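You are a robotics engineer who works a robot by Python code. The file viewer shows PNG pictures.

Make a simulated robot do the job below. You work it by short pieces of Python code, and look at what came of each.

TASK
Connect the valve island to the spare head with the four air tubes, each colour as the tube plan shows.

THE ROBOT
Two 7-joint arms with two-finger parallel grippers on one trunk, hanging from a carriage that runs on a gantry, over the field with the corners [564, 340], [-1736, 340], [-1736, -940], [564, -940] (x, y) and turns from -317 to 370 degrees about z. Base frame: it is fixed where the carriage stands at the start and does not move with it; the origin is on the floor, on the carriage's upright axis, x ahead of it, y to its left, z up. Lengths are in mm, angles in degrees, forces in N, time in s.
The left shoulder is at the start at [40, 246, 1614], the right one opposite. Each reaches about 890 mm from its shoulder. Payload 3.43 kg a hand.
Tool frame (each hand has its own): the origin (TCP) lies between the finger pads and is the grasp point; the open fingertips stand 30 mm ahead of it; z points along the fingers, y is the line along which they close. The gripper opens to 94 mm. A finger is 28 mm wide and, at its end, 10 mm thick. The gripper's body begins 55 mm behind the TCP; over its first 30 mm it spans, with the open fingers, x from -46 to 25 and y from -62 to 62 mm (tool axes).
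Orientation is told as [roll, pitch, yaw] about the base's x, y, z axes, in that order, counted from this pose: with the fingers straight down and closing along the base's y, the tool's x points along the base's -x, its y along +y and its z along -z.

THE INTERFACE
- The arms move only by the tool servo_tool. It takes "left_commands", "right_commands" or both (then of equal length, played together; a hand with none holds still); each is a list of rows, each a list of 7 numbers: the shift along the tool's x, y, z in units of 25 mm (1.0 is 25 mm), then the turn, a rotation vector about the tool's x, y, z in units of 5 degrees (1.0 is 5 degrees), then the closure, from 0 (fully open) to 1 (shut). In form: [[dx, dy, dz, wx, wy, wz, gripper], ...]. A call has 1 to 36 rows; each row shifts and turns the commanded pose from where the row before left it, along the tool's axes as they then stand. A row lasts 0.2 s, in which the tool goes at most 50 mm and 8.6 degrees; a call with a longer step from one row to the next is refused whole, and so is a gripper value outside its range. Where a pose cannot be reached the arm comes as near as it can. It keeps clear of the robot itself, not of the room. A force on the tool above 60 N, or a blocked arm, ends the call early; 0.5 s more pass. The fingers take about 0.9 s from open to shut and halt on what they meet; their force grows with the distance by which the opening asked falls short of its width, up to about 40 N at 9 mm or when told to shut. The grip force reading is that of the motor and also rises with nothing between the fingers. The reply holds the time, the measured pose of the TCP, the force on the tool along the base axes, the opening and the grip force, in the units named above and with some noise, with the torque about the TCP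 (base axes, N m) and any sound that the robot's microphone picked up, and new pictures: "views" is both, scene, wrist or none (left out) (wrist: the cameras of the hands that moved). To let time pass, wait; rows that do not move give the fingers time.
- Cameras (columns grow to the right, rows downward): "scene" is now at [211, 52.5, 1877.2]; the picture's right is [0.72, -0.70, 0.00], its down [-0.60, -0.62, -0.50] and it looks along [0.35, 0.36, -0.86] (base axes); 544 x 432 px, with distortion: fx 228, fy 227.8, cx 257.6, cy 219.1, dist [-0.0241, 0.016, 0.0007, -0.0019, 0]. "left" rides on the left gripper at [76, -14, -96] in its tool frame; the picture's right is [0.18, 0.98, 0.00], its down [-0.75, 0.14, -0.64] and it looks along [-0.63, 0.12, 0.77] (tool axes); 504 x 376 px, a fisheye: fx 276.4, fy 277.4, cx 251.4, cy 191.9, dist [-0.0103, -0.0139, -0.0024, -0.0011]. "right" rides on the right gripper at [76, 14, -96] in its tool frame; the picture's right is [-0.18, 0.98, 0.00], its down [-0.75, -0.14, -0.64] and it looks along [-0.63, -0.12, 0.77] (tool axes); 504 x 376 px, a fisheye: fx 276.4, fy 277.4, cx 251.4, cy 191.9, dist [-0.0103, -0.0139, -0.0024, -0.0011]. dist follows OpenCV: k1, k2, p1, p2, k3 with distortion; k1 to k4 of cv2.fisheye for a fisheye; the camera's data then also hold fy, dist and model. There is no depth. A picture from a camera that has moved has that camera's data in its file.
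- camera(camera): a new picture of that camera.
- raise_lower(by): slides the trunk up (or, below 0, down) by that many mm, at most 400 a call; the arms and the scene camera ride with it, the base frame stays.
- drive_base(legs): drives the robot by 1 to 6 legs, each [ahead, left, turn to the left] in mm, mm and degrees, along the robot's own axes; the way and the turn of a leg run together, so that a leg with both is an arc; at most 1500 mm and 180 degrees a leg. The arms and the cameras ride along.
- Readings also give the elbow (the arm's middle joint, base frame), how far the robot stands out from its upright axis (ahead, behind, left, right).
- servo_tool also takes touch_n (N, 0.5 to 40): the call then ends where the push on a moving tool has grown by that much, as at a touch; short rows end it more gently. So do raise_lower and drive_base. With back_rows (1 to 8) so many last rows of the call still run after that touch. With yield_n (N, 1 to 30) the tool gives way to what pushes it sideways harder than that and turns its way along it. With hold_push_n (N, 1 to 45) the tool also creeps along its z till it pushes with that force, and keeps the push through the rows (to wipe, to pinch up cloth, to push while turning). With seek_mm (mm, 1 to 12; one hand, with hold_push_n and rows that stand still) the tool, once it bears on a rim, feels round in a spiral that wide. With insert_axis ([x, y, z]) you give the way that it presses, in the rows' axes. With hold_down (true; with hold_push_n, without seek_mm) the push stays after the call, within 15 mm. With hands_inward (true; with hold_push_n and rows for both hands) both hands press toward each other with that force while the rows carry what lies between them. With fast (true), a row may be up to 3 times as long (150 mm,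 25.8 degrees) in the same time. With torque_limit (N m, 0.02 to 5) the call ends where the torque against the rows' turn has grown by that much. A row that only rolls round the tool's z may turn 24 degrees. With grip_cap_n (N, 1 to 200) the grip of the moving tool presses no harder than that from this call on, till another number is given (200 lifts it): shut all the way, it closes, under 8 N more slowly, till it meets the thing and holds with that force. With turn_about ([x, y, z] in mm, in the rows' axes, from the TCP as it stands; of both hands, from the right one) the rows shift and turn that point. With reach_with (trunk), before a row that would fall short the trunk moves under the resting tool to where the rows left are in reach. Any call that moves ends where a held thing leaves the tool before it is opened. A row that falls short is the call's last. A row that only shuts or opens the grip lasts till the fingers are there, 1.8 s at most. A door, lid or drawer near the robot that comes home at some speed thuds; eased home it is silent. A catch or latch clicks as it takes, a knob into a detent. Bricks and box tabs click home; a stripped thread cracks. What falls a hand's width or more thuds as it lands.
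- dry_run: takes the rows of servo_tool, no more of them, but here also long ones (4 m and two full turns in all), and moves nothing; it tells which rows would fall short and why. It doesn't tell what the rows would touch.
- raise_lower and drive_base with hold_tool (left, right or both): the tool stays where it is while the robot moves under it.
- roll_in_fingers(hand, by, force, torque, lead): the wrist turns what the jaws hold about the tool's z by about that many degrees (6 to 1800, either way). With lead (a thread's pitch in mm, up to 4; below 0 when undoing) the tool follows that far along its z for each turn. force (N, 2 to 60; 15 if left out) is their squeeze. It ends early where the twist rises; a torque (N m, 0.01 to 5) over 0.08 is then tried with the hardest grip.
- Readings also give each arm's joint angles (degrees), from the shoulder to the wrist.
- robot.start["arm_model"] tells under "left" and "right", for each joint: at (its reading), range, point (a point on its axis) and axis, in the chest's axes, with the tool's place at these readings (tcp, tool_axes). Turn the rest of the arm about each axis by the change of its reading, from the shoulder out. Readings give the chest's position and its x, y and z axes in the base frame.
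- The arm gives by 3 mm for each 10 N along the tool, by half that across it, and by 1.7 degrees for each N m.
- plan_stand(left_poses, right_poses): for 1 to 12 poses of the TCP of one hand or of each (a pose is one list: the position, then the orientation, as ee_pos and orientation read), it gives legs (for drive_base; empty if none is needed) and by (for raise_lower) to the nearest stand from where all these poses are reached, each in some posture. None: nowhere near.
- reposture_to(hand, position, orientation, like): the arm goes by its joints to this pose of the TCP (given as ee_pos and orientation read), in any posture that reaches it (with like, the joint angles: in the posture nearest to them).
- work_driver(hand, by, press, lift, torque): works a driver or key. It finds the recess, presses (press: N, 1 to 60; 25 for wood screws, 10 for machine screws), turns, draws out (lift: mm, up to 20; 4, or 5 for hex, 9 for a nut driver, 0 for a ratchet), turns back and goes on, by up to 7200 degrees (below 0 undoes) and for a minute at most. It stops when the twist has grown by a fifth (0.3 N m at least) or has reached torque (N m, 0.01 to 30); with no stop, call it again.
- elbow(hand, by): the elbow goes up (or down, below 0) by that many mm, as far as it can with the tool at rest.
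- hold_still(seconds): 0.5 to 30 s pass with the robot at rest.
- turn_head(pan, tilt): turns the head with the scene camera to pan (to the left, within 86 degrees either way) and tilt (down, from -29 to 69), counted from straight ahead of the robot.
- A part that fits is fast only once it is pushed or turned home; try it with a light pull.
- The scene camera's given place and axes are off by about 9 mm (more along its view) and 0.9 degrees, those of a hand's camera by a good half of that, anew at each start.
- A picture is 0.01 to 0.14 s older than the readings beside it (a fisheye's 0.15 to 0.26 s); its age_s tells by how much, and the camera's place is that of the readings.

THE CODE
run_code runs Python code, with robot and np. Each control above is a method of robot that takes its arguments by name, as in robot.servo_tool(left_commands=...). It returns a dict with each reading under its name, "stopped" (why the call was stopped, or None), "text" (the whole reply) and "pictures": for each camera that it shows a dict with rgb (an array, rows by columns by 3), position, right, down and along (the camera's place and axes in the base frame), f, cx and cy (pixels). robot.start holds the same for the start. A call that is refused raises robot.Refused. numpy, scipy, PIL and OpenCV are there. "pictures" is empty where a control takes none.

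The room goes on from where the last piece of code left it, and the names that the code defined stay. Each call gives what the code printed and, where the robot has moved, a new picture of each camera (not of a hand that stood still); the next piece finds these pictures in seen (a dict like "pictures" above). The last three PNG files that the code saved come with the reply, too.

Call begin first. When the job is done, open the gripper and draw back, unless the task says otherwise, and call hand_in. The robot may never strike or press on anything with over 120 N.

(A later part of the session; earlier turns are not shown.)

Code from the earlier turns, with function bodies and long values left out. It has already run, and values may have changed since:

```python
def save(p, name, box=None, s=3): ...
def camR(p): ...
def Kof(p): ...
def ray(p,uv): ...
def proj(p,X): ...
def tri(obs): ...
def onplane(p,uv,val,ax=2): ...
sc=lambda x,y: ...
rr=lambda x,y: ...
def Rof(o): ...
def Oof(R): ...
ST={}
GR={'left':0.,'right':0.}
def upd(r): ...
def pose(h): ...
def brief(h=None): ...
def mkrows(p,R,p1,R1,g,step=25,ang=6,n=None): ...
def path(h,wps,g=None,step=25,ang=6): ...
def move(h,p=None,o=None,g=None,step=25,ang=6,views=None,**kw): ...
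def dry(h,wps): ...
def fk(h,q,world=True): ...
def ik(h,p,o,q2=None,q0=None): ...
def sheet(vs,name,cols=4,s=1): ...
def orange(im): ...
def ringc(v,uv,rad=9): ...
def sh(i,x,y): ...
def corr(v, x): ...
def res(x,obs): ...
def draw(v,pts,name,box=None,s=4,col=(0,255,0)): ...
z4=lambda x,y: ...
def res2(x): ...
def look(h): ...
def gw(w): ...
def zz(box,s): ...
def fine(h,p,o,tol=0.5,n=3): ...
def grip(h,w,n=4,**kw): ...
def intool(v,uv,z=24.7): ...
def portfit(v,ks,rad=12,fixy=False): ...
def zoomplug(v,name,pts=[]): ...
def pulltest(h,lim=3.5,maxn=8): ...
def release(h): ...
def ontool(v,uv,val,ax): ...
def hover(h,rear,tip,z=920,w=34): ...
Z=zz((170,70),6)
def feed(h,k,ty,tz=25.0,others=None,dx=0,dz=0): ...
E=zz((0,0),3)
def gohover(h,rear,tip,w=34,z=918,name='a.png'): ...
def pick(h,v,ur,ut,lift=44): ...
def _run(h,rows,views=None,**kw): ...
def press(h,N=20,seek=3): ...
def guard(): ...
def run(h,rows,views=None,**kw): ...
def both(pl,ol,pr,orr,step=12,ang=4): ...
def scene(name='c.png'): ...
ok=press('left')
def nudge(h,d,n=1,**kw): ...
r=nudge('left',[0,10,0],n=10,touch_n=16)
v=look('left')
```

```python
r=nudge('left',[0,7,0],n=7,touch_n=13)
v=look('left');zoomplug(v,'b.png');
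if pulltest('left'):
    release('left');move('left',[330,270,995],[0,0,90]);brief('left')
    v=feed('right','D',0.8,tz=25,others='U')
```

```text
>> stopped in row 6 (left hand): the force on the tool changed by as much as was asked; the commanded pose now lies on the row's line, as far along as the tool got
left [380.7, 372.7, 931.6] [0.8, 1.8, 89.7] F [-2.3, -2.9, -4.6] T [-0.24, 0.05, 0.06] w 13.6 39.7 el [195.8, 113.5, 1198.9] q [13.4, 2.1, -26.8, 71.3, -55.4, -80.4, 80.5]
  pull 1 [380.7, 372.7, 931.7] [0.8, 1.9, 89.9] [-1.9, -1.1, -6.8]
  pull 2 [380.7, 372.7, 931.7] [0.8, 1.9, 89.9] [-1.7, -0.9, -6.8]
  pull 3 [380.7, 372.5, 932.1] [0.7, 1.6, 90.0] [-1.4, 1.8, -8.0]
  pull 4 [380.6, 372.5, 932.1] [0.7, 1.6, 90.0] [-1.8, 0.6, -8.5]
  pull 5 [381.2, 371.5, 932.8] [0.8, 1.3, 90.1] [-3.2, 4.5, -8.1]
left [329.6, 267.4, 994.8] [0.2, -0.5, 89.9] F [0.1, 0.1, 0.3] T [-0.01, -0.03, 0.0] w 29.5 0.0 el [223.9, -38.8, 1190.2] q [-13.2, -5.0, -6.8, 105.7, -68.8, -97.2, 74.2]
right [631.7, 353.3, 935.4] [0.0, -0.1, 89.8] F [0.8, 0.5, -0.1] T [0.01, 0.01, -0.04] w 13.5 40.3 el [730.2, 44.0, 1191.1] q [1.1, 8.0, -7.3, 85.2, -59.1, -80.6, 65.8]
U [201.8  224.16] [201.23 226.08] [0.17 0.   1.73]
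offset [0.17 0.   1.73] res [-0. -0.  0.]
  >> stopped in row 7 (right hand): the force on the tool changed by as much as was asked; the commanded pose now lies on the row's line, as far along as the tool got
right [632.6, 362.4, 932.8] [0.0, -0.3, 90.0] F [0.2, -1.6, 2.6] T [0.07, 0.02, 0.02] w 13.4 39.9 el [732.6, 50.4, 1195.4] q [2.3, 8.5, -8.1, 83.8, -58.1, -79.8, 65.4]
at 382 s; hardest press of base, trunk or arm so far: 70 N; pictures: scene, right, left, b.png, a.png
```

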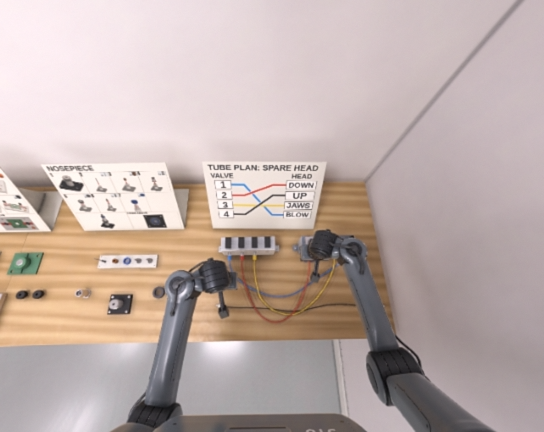

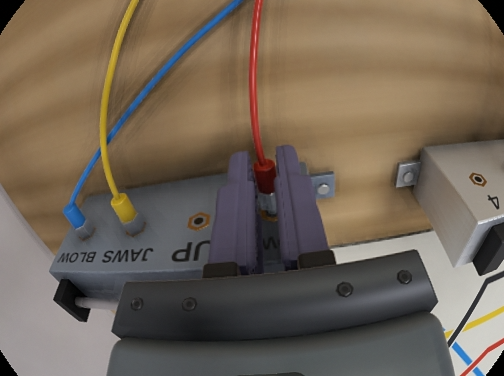

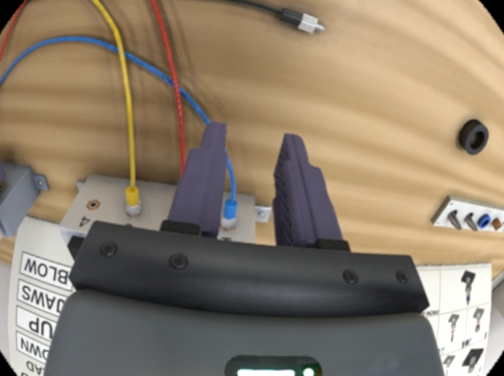

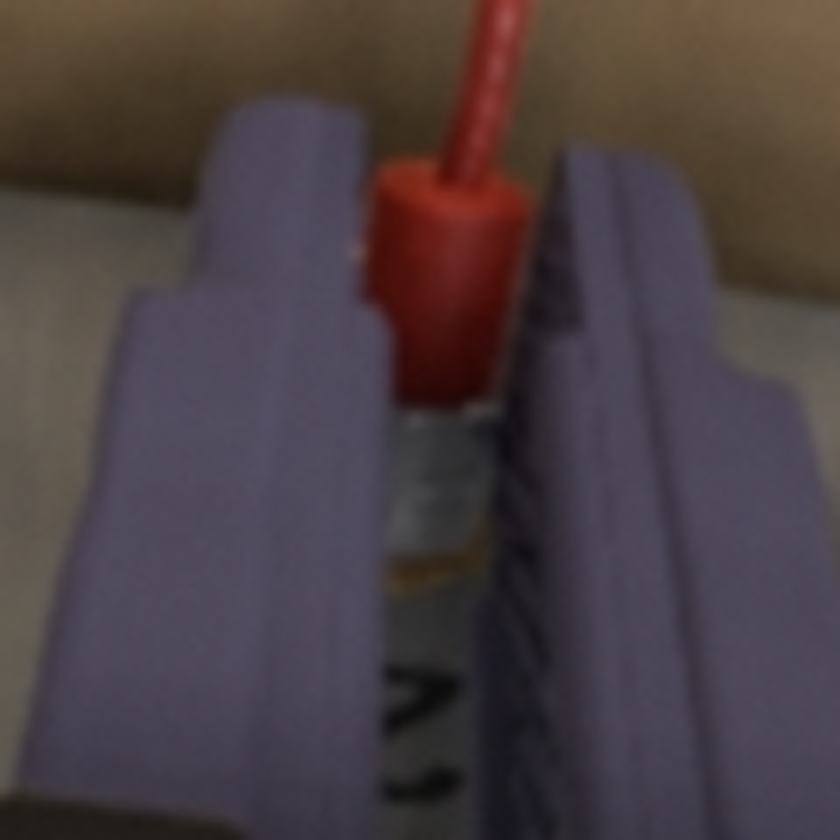

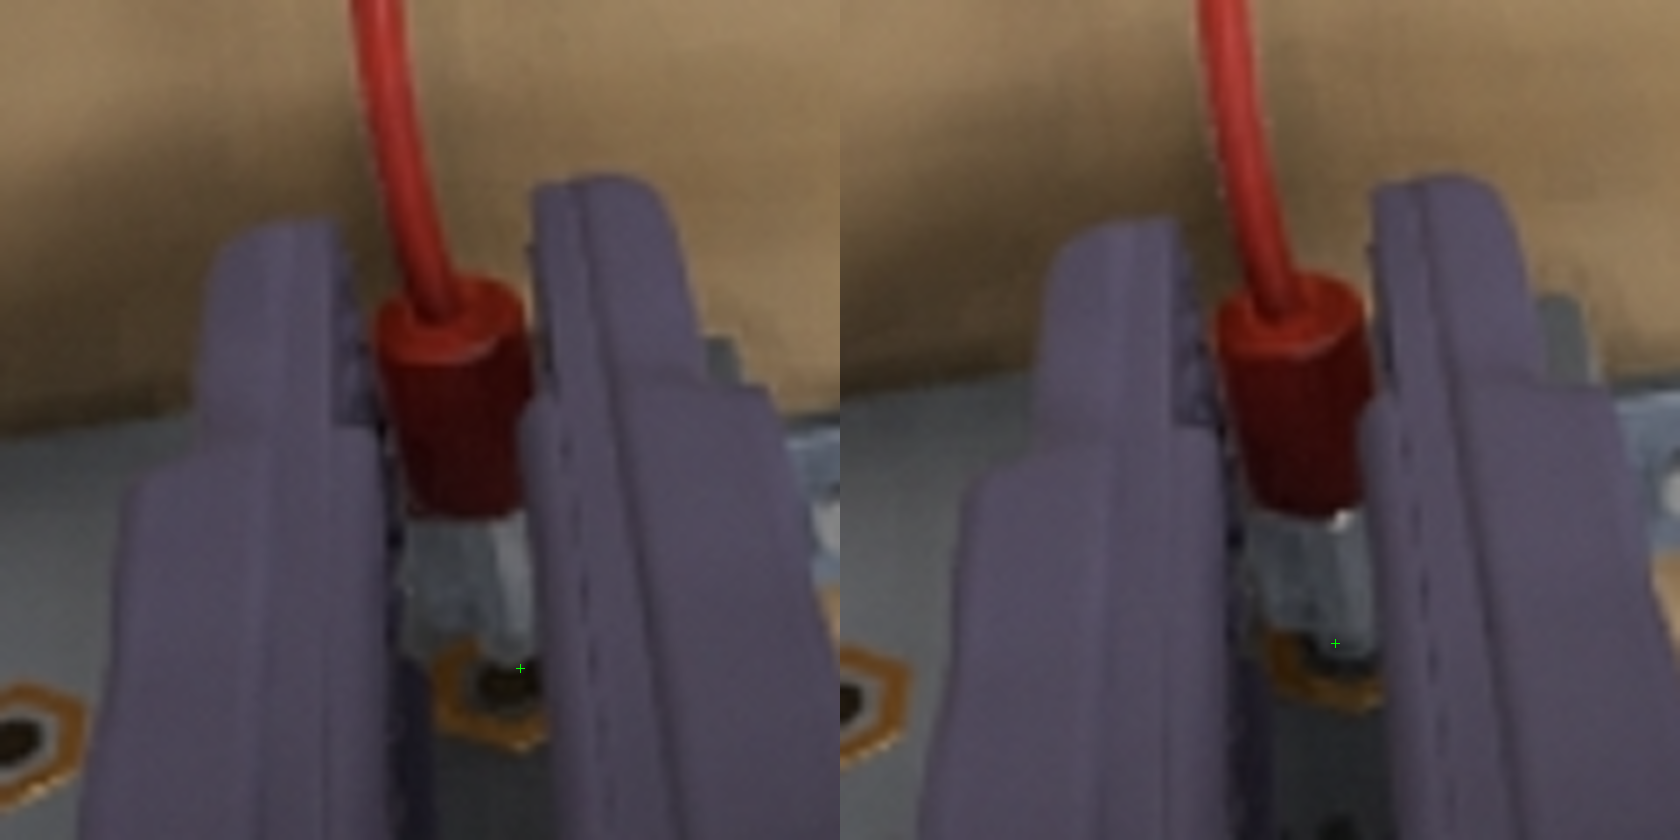

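```python
ok=press('right')
if ok: print(pulltest('right'))
```

```text
>> the right tool went since the first touch: [0.1, 9.6, 2.2]
  >> heard: snap
  >> stopped in row 10 (right hand): it sank and bears again, or is held from two sides; the commanded pose is now the measured one
right [632.4, 371.3, 933.9] [0.2, 6.4, 90.2] F [-0.6, -4.1, 0.5] T [-0.15, -0.01, -0.04] w 13.4 39.7 el [693.0, 80.0, 1196.8] q [7.2, 1.4, 1.1, 75.8, -63.7, -88.5, 61.9]
  pull 1 [632.4, 371.3, 933.8] [0.3, 6.4, 90.2] [-1.0, -2.1, -0.6]
  pull 2 [632.5, 371.2, 933.8] [0.5, 6.1, 90.2] [-2.9, -0.8, -2.2]
  pull 3 [632.4, 371.1, 933.8] [0.5, 6.1, 90.2] [-0.1, 0.9, -5.0]
  pull 4 [632.4, 371.1, 933.8] [0.3, 6.0, 90.1] [0.3, 4.7, -5.1]
True
at 391 s; hardest press of base, trunk or arm so far: 70 N; pictures: scene, right, b.png
```

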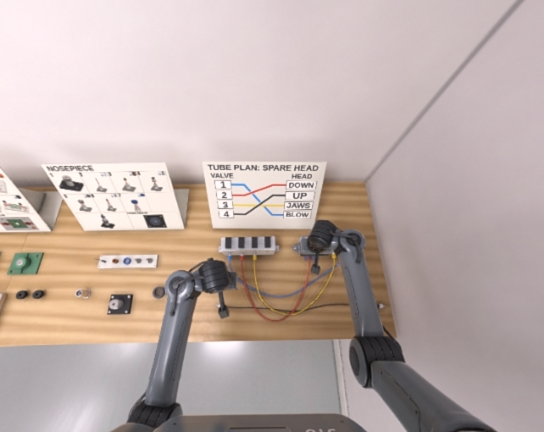

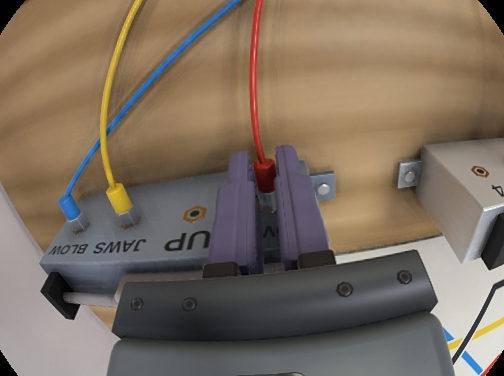

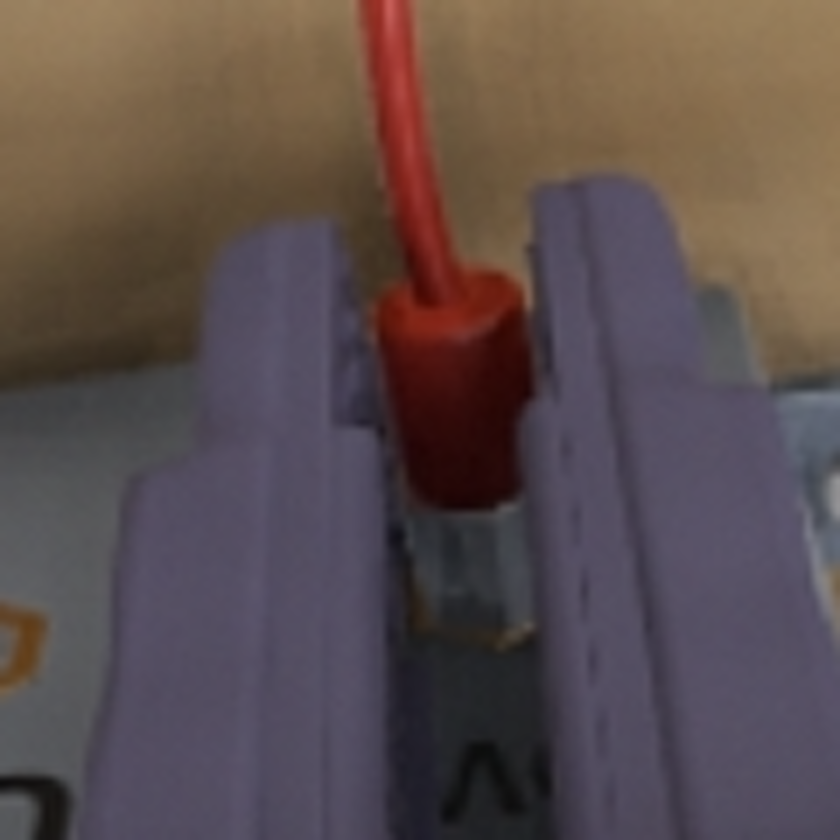

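```python
release('right');move('right',[700,290,990],[0,0,80],g=0)
move('left',[385,365,1005],[0,0,90],g=0);v=look('left');draw(v,[],'b.png',(130,80,370,240),5);brief()
move('left',[330,270,990],[0,0,120])
r=upd(robot.drive_base(legs=[[-75,50,0]]));print(r['stopped'],ST['robot x, y, heading'],'leant' in r['text'])
v=gohover('left',np.array([318.4,197.5,866]),np.array([281.5,197.8,866]));scene();
```

```text
left [384.4, 365.5, 1005.5] [-0.2, -0.2, 89.9] F [0.2, 0.1, -0.4] T [0.01, -0.02, 0.01] w 93.8 0.0 el [248.2, 61.3, 1196.1] q [4.4, -8.1, -11.7, 88.1, -61.1, -97.8, 73.3]
right [697.8, 289.0, 987.7] [0.1, 0.0, 80.0] F [0.1, -0.3, -0.5] T [0.01, 0.02, 0.01] w 93.9 0.0 el [639.4, -29.0, 1192.3] q [-11.2, -9.6, 21.6, 106.0, -66.5, -95.0, 53.2]
None [386.9, -106.1, 89.9] False
hover [307.9  197.59] 179.534190917235
left [308.2, 198.0, 917.7] [-0.1, 0.0, 179.5] F [-0.6, -0.2, -1.1] T [0.0, -0.03, -0.02] w 33.6 0.2 el [106.8, -89.5, 1188.4] q [-8.1, 8.6, -30.0, 93.4, -22.1, -81.4, 142.5]
at 405 s; hardest press of base, trunk or arm so far: 70 N; pictures: scene, right, left, b.png, a.png, c.png
```

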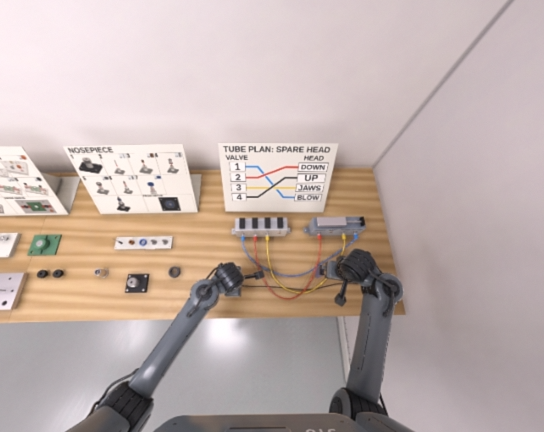

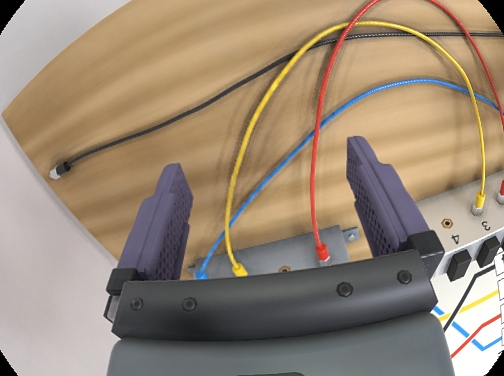

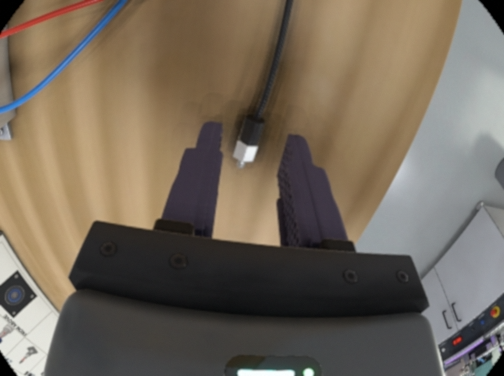

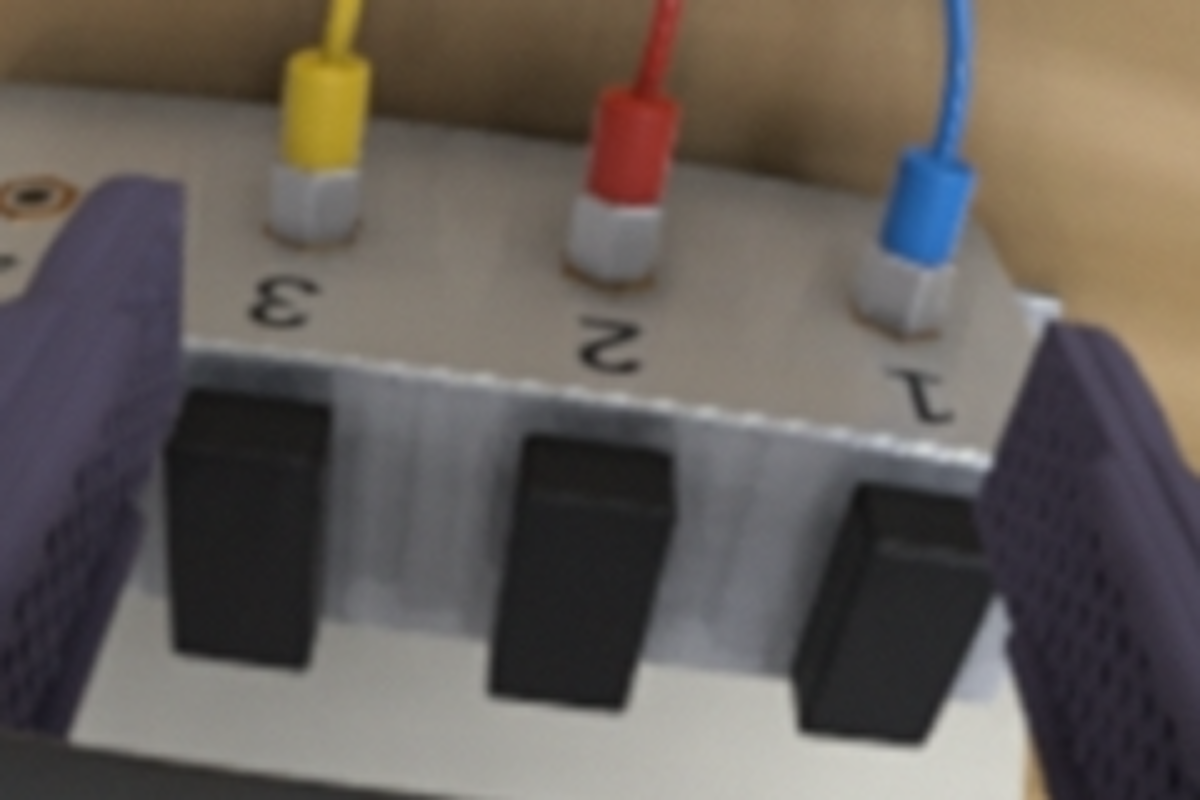

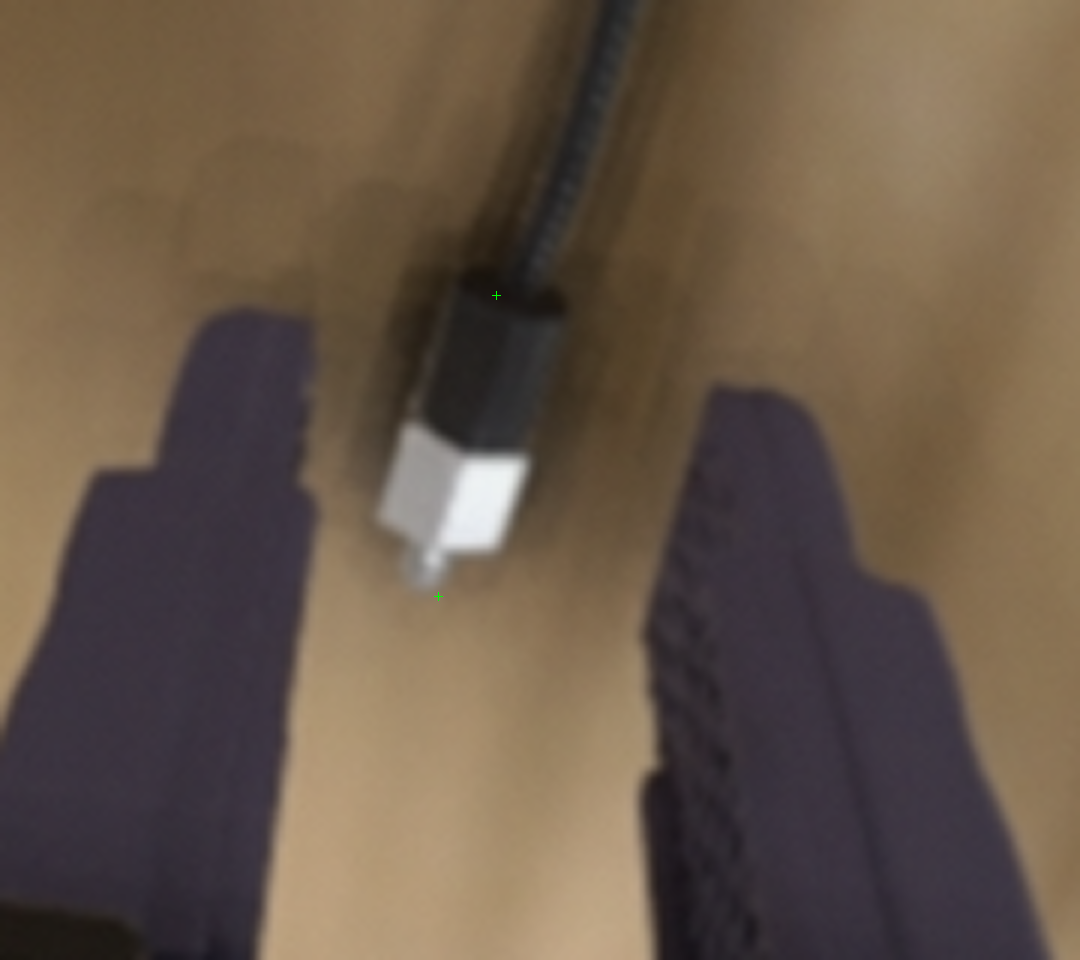

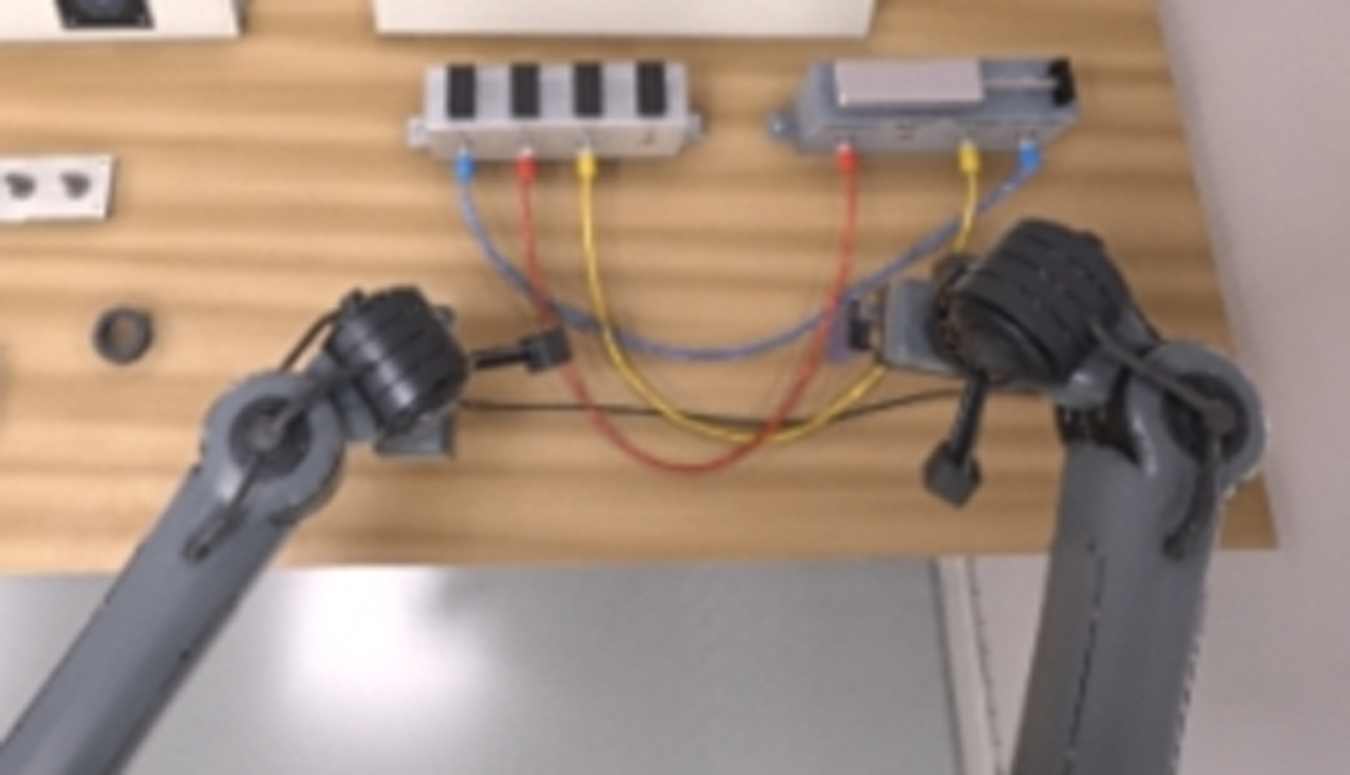

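```python
va,vbL=pick('left',v,Z(513,294),Z(423,580),lift=10)
run('left',path('left',[([250,192,902],[0,0,177]),([195,180,903],[0,0,180])],step=10));brief('left')
move('right',[720,160,970],[0,0,45]);w1=look('right');brief('right');draw(w1,[],'b.png',None,3);
```

```text
rear [318.82 195.86 866.  ] tip [283.29 199.71 866.  ] len 35.73750406695425 grasp [308.38 196.99] 173.81384356186558
  >> stopped in row 8 (left hand): the force on the tool changed by as much as was asked; the commanded pose now lies on the row's line, as far along as the tool got
left [307.1, 195.6, 890.5] [-0.1, 0.0, 173.5] F [0.4, -0.3, -0.1] T [0.0, 0.03, 0.0] w 33.6 0.1 el [101.3, -73.6, 1191.2] q [-5.9, 10.0, -32.8, 88.0, -22.3, -76.6, 139.3]
STOPPED stopped in row 8 (left hand): the force on the tool changed by as much as was asked; the commanded pose now lies on the row's line, as far along as the tool got
left [307.8, 196.9, 890.7] [-0.2, -0.1, 174.0] F [-0.4, -0.4, 0.1] T [0.01, 0.02, 0.01] w 13.3 40.0 el [102.0, -76.4, 1188.4] q [-6.1, 9.9, -32.7, 88.2, -22.1, -76.8, 139.5]
left [307.3, 196.4, 901.4] [-0.2, -0.1, 174.0] F [-0.3, -0.3, -0.2] T [0.0, -0.03, 0.01] w 13.3 40.4 el [99.7, -79.8, 1192.1] q [-7.0, 9.6, -31.7, 90.5, -22.6, -78.6, 139.2]
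left [196.1, 180.3, 903.8] [0.1, 0.3, 180.0] F [0.0, -0.1, 0.2] T [0.01, -0.01, 0.02] w 13.3 40.2 el [85.9, -139.5, 1197.4] q [-17.6, 10.9, -11.3, 97.8, -31.5, -76.4, 135.2]
right [720.4, 158.4, 967.2] [-0.2, 0.1, 45.0] F [-0.6, 0.5, 0.0] T [-0.01, -0.01, -0.01] w 93.9 0.0 el [595.8, -151.8, 1199.4] q [-18.7, -9.2, 31.0, 109.3, -53.9, -87.7, 66.6]
at 418 s; hardest press of base, trunk or arm so far: 70 N; pictures: scene, right, left, a.png, b.png
```

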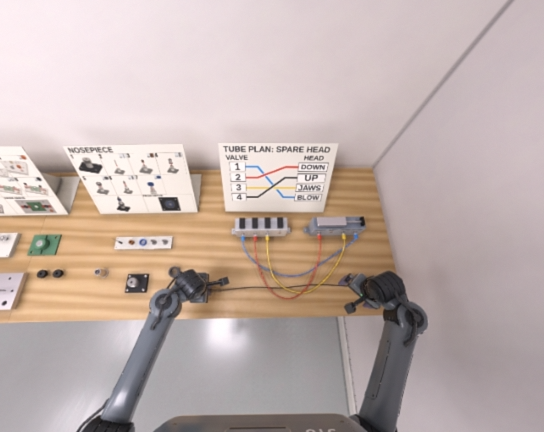

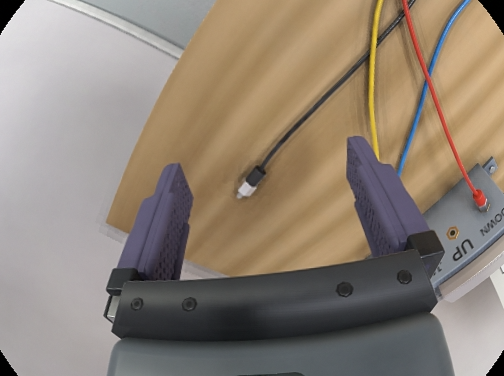

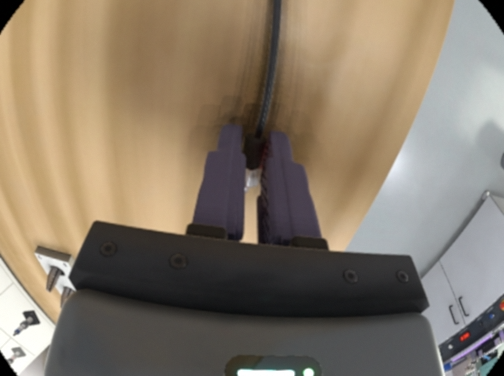

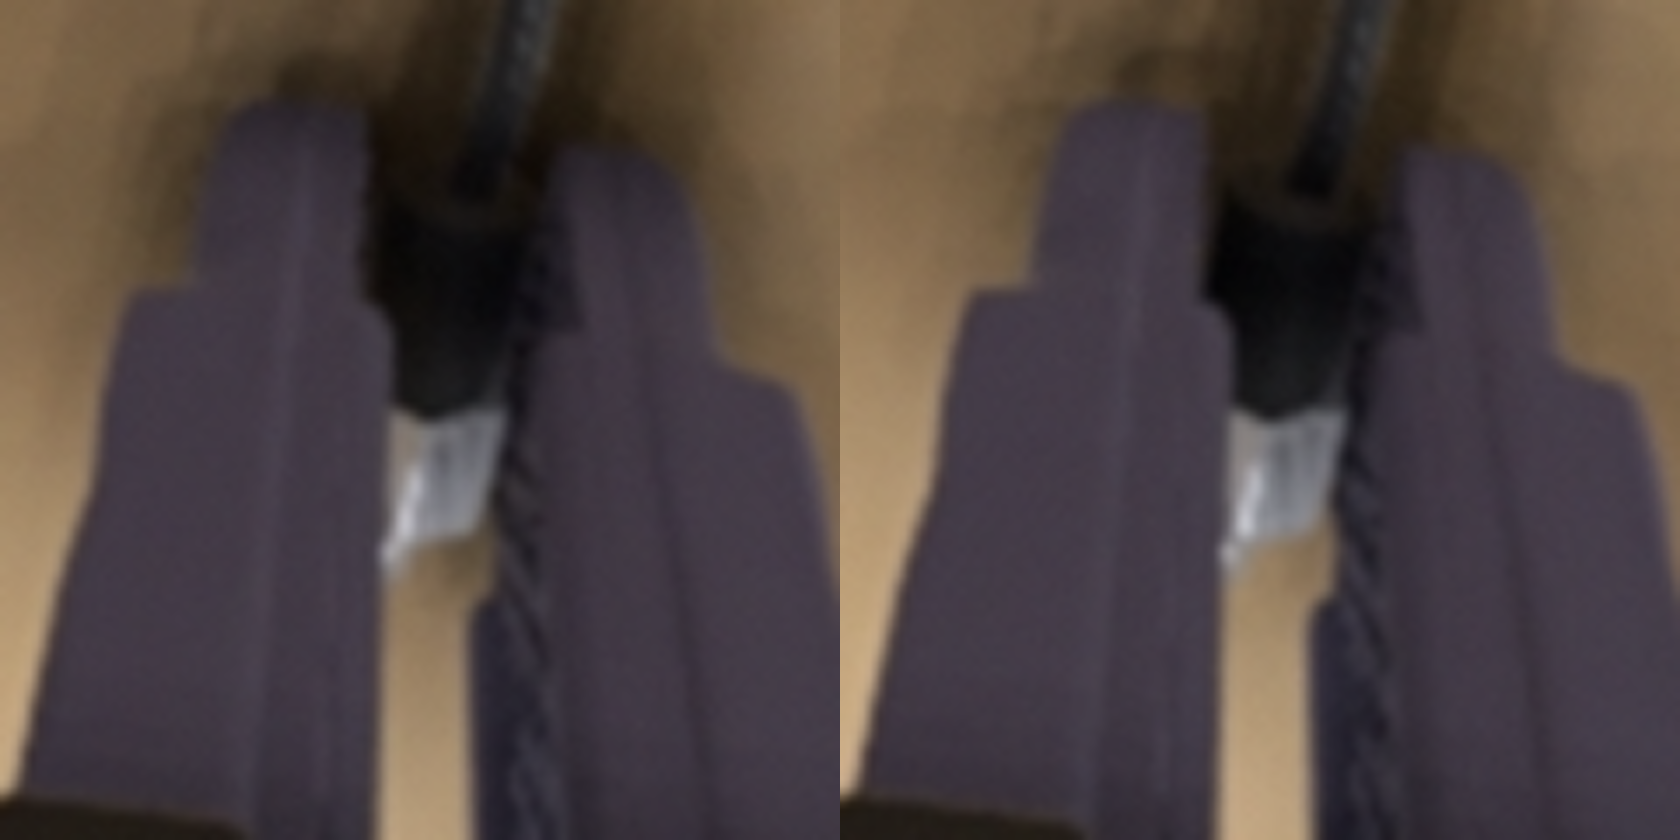

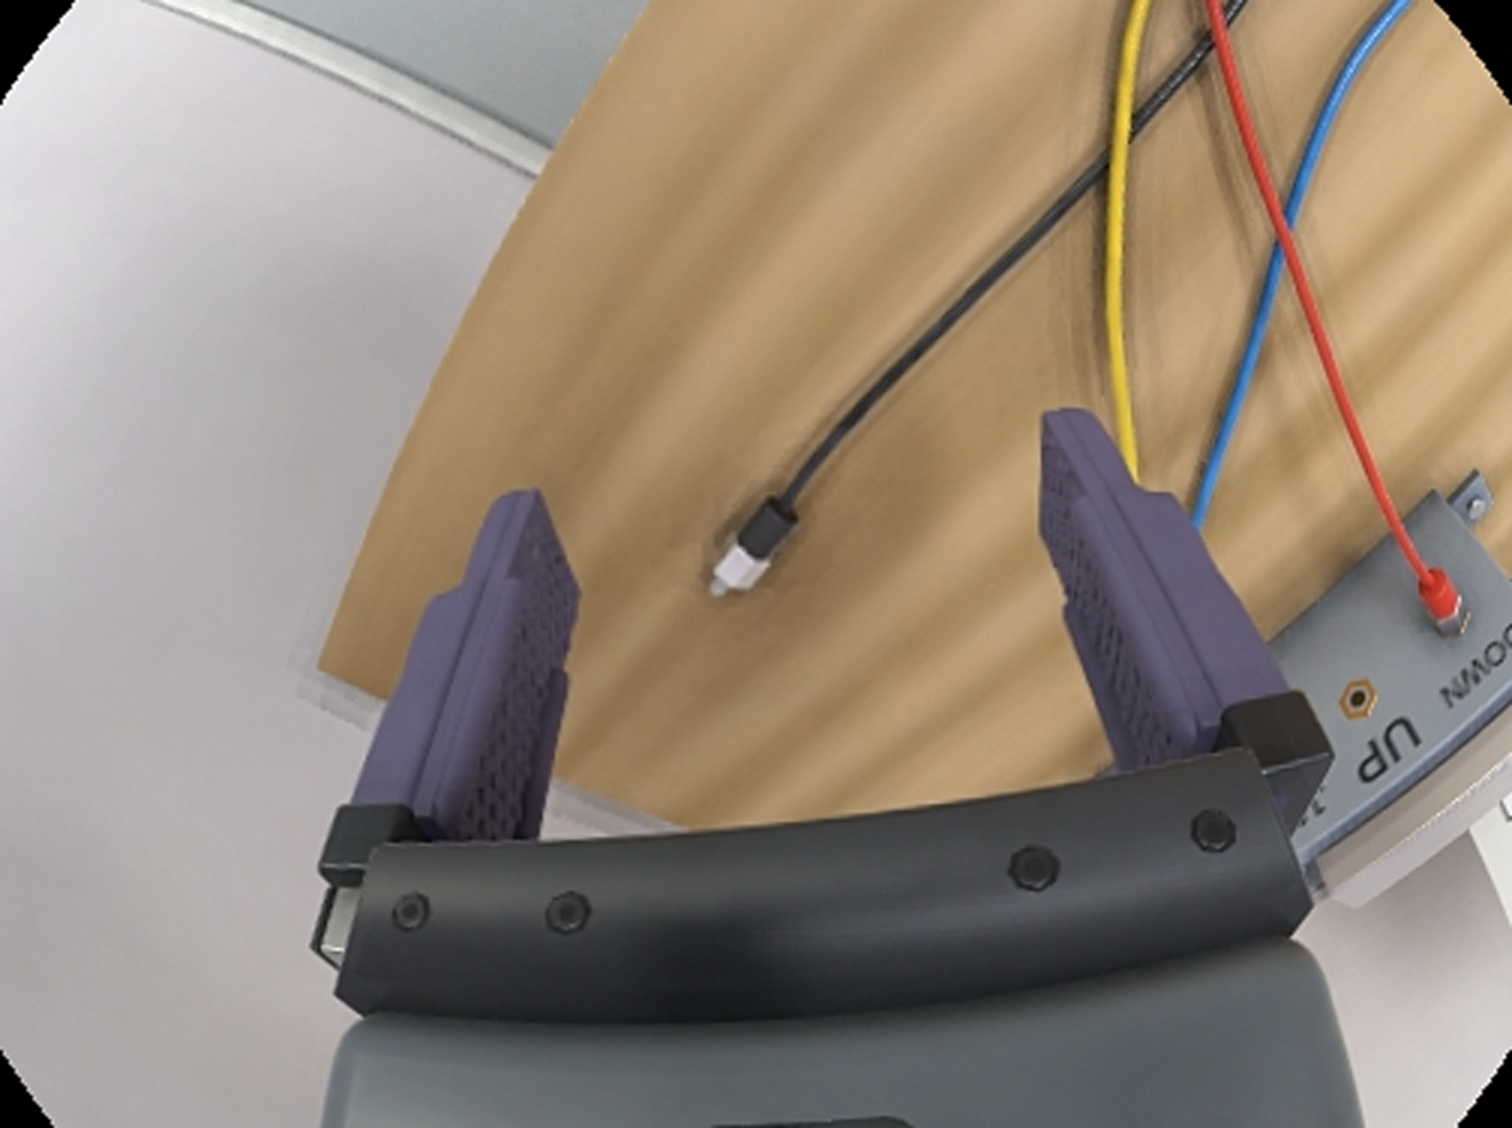

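```python
kr,kt=onplane(w1,E(781,510),866),onplane(w1,E(715,592),866);print(kr,kt)
v=gohover('right',kr,kt)
```

```text
[761.77 187.58 866.  ] [799.49 188.73 866.  ]
hover [772.26 187.9 ] 1.7498972552370256
right [770.2, 186.7, 918.3] [0.1, 0.3, 1.8] F [-0.6, 0.1, 0.0] T [0.0, 0.01, -0.02] w 34.5 0.0 el [632.4, -128.1, 1191.8] q [-14.6, -2.6, 29.7, 95.8, -33.7, -80.3, 91.9]
at 423 s; hardest press of base, trunk or arm so far: 70 N; pictures: scene, right, a.png
```

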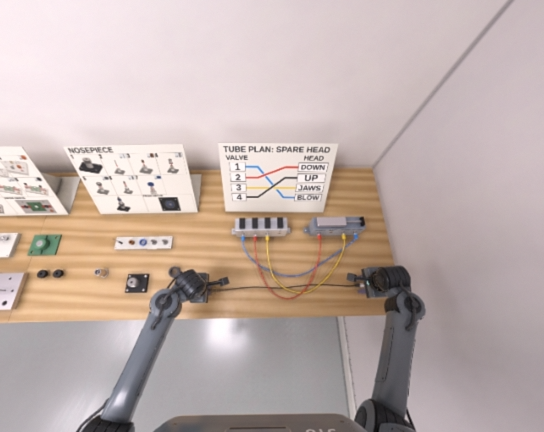

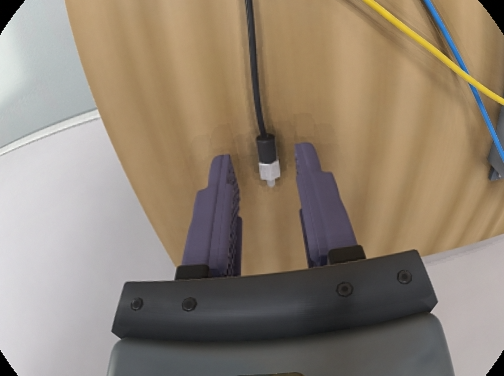

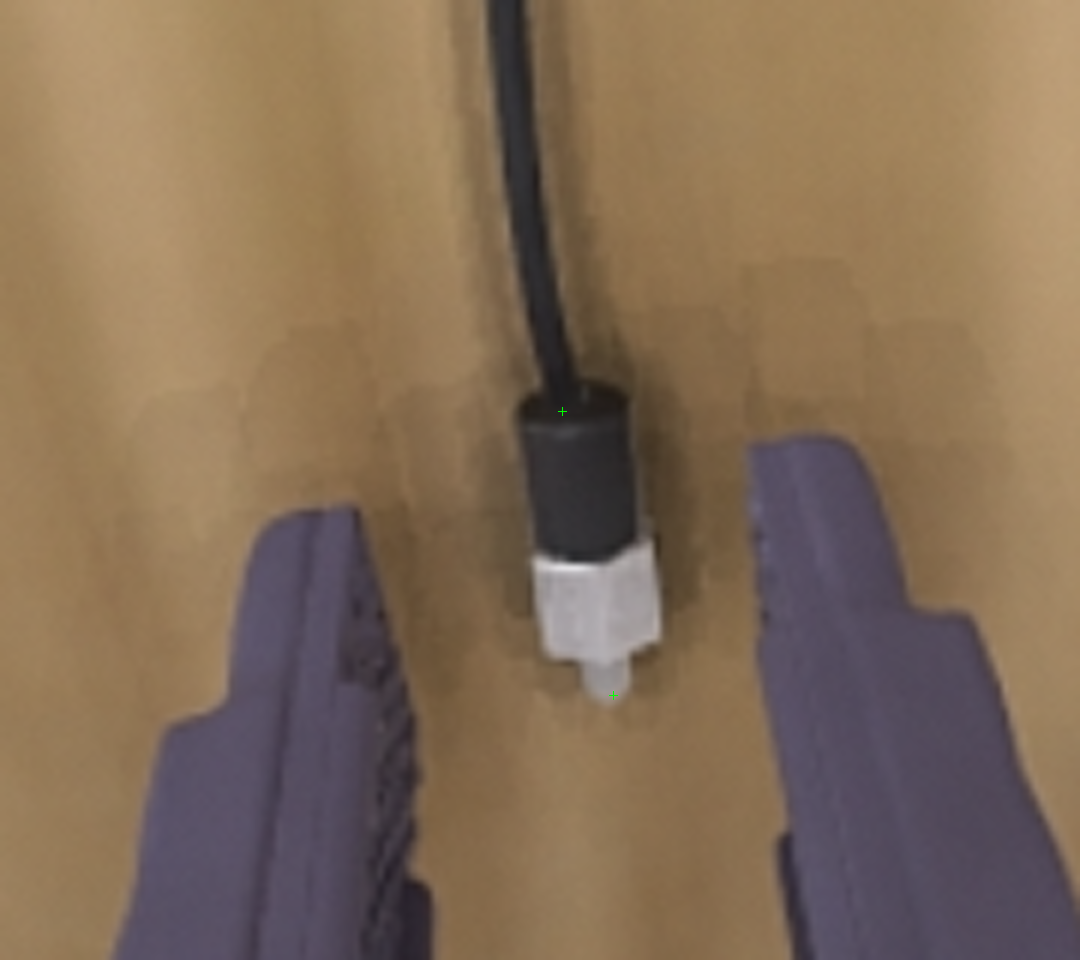

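```python
p,R=pose('left');move('left',p+[4,0,0])
va,vbR=pick('right',v,Z(573,405),Z(606,690),lift=12)
both([203,145,910],[0,0,180],[769,145,910],[0,0,0])
r=upd(robot.drive_base(legs=[[-40,0,0]]));print(r['stopped'],ST['robot x, y, heading'],'leant' in r['text']);brief()
both([205,100,965],[0,0,180],[767,100,965],[0,0,0]);brief();scene();
```

```text
rear [761.24 188.77 866.  ] tip [798.59 188.03 866.  ] len 37.356246559538675 grasp [771.74 188.56] -1.136201723659607
  >> stopped in row 9 (right hand): the force on the tool changed by as much as was asked; the commanded pose now lies on the row's line, as far along as the tool got
right [772.4, 188.1, 890.6] [0.0, 0.1, -1.1] F [-0.4, -1.0, -0.5] T [0.03, -0.01, -0.02] w 34.5 0.1 el [647.7, -125.4, 1189.9] q [-14.5, 0.6, 25.7, 90.1, -28.5, -75.5, 93.6]
STOPPED stopped in row 9 (right hand): the force on the tool changed by as much as was asked; the commanded pose now lies on the row's line, as far along as the tool got
right [770.6, 188.7, 891.8] [0.0, 0.1, -1.1] F [0.5, 0.3, -0.6] T [0.02, 0.0, -0.01] w 13.2 40.3 el [647.7, -125.4, 1189.9] q [-14.5, 0.5, 25.9, 90.2, -28.6, -75.7, 93.5]
right [770.9, 188.2, 902.7] [0.0, 0.1, -1.1] F [0.1, -0.4, 0.5] T [0.02, -0.01, 0.01] w 13.2 40.0 el [645.7, -129.1, 1193.1] q [-14.6, -0.8, 27.3, 92.7, -29.7, -77.8, 93.2]
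None [391.7, -146.4, 89.8] False
left [201.7, 105.6, 909.8] [0.1, 0.3, 180.0] F [-0.7, -0.1, -0.3] T [0.0, -0.01, -0.02] w 13.3 40.2 el [74.2, -206.0, 1211.2] q [-22.7, 13.2, -13.9, 102.9, -28.8, -75.9, 136.2]
right [768.9, 103.5, 911.3] [0.1, 0.1, 0.0] F [0.0, 0.3, 0.5] T [-0.02, -0.06, -0.03] w 13.2 40.0 el [623.8, -199.3, 1201.4] q [-20.5, -4.6, 31.0, 99.3, -32.5, -77.4, 90.9]
left [205.7, 99.6, 962.5] [0.1, -0.1, 179.9] F [0.1, -0.7, -0.5] T [0.04, 0.02, -0.01] w 13.3 39.9 el [102.8, -230.3, 1214.8] q [-27.1, 7.4, -8.1, 113.5, -32.3, -85.0, 133.0]
right [767.5, 100.3, 963.6] [0.1, 0.1, 0.0] F [0.6, 0.0, -0.1] T [0.01, -0.02, 0.0] w 13.2 39.9 el [577.4, -188.6, 1200.9] q [-18.3, -12.9, 38.9, 109.6, -37.3, -86.7, 86.4]
at 436 s; hardest press of base, trunk or arm so far: 70 N; pictures: scene, right, left, a.png, c.png
```

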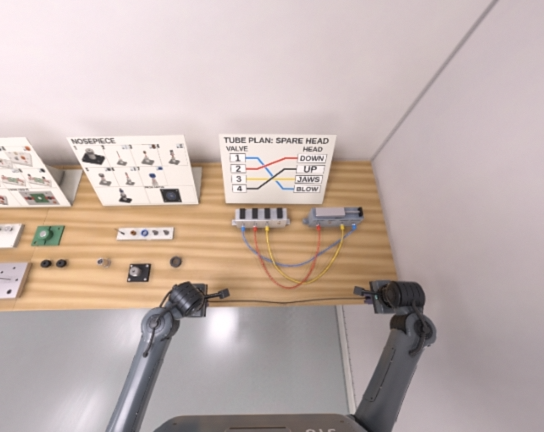

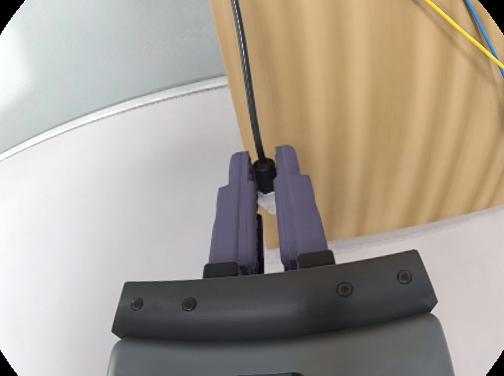

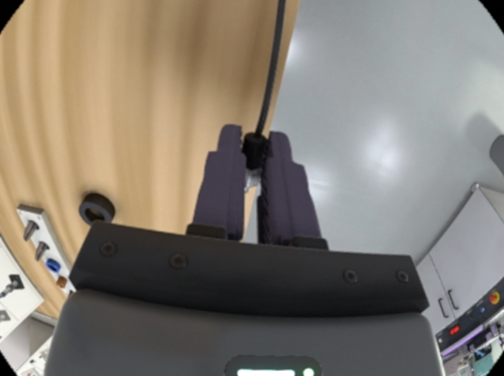

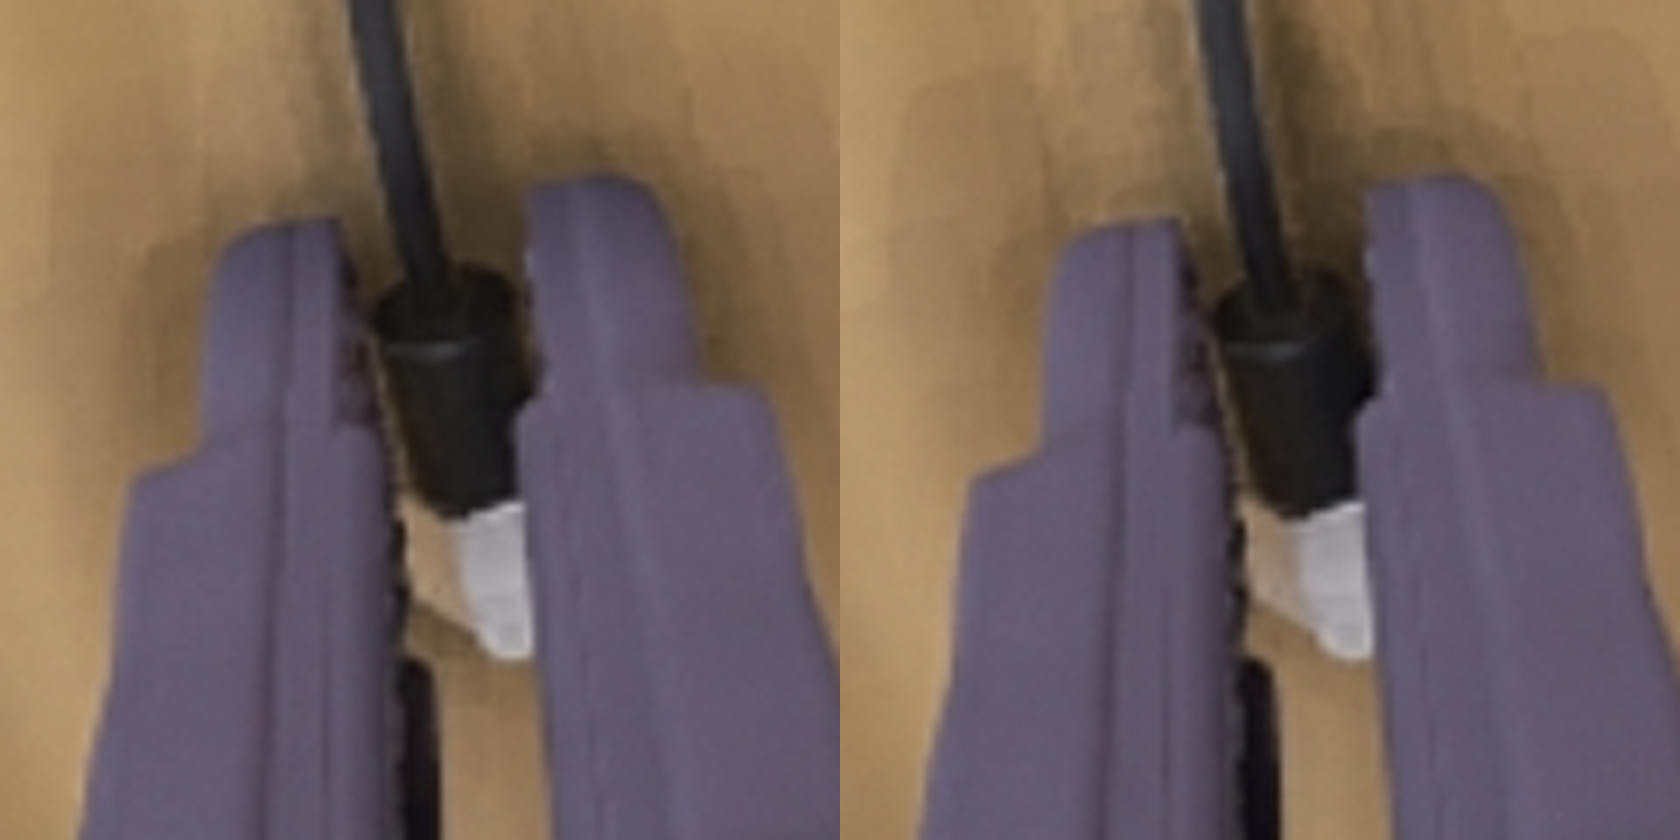

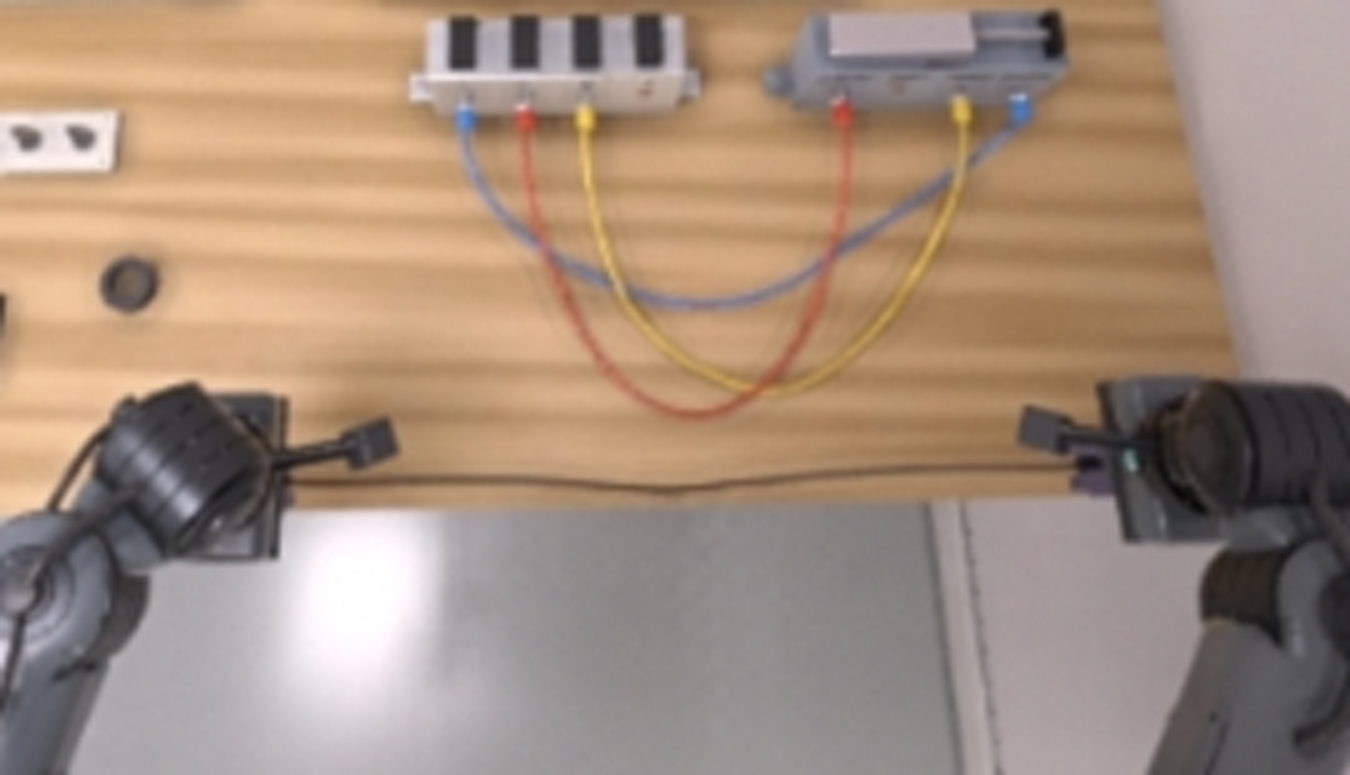

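```python
both([200,205,995],[0,0,165],[742,205,995],[0,0,20])
r=upd(robot.drive_base(legs=[[50,0,0]]));assert not r['stopped'] and 'leant' not in r['text']
both([270,255,995],[0,0,120],[660,255,995],[0,0,65])
both([335,255,995],[0,0,95],[590,255,992],[0,0,88]);brief()
assert ST['right_elbow'][0]<690
r=upd(robot.drive_base(legs=[[65,-100,0]]));print(r['stopped'],ST['robot x, y, heading'],'leant' in r['text']);brief();guard()
run('left',path('left',[([477,325,980],[0,0,90]),([477,338,938],[0,0,90])],step=12));brief('left');scene();
```

```text
left [335.0, 255.0, 993.8] [-0.1, 0.2, 95.1] F [-0.2, -0.1, -0.3] T [0.03, 0.03, 0.0] w 13.3 39.9 el [187.5, -40.5, 1193.1] q [-2.3, -6.1, -14.3, 94.0, -61.9, -97.2, 81.1]
right [587.7, 254.8, 992.0] [0.1, -0.2, 88.2] F [1.1, -0.5, -0.5] T [-0.02, 0.01, 0.02] w 13.1 39.6 el [599.9, -74.7, 1187.0] q [-8.0, -7.0, 9.5, 102.1, -62.3, -96.1, 53.3]
None [491.4, -31.5, 89.8] False
left [433.7, 318.2, 994.7] [-0.1, 0.2, 95.2] F [-0.2, 0.6, 0.0] T [-0.02, -0.01, 0.06] w 13.3 39.8 el [285.9, 28.3, 1190.0] q [-2.3, -6.1, -14.3, 94.0, -61.9, -97.2, 81.2]
right [690.1, 321.0, 991.5] [0.1, -0.1, 88.2] F [0.0, 0.3, -0.2] T [0.02, 0.0, -0.01] w 13.1 39.6 el [698.3, -8.8, 1186.2] q [-7.9, -7.1, 9.6, 102.0, -62.3, -96.2, 53.3]
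left [480.0, 337.7, 938.3] [-0.1, 0.1, 90.3] F [-0.1, 0.6, 0.0] T [0.01, 0.04, -0.01] w 13.3 39.8 el [254.9, 95.4, 1197.8] q [10.3, 1.2, -33.7, 76.4, -51.4, -81.1, 84.5]
at 451 s; hardest press of base, trunk or arm so far: 70 N; pictures: scene, right, left, c.png
```

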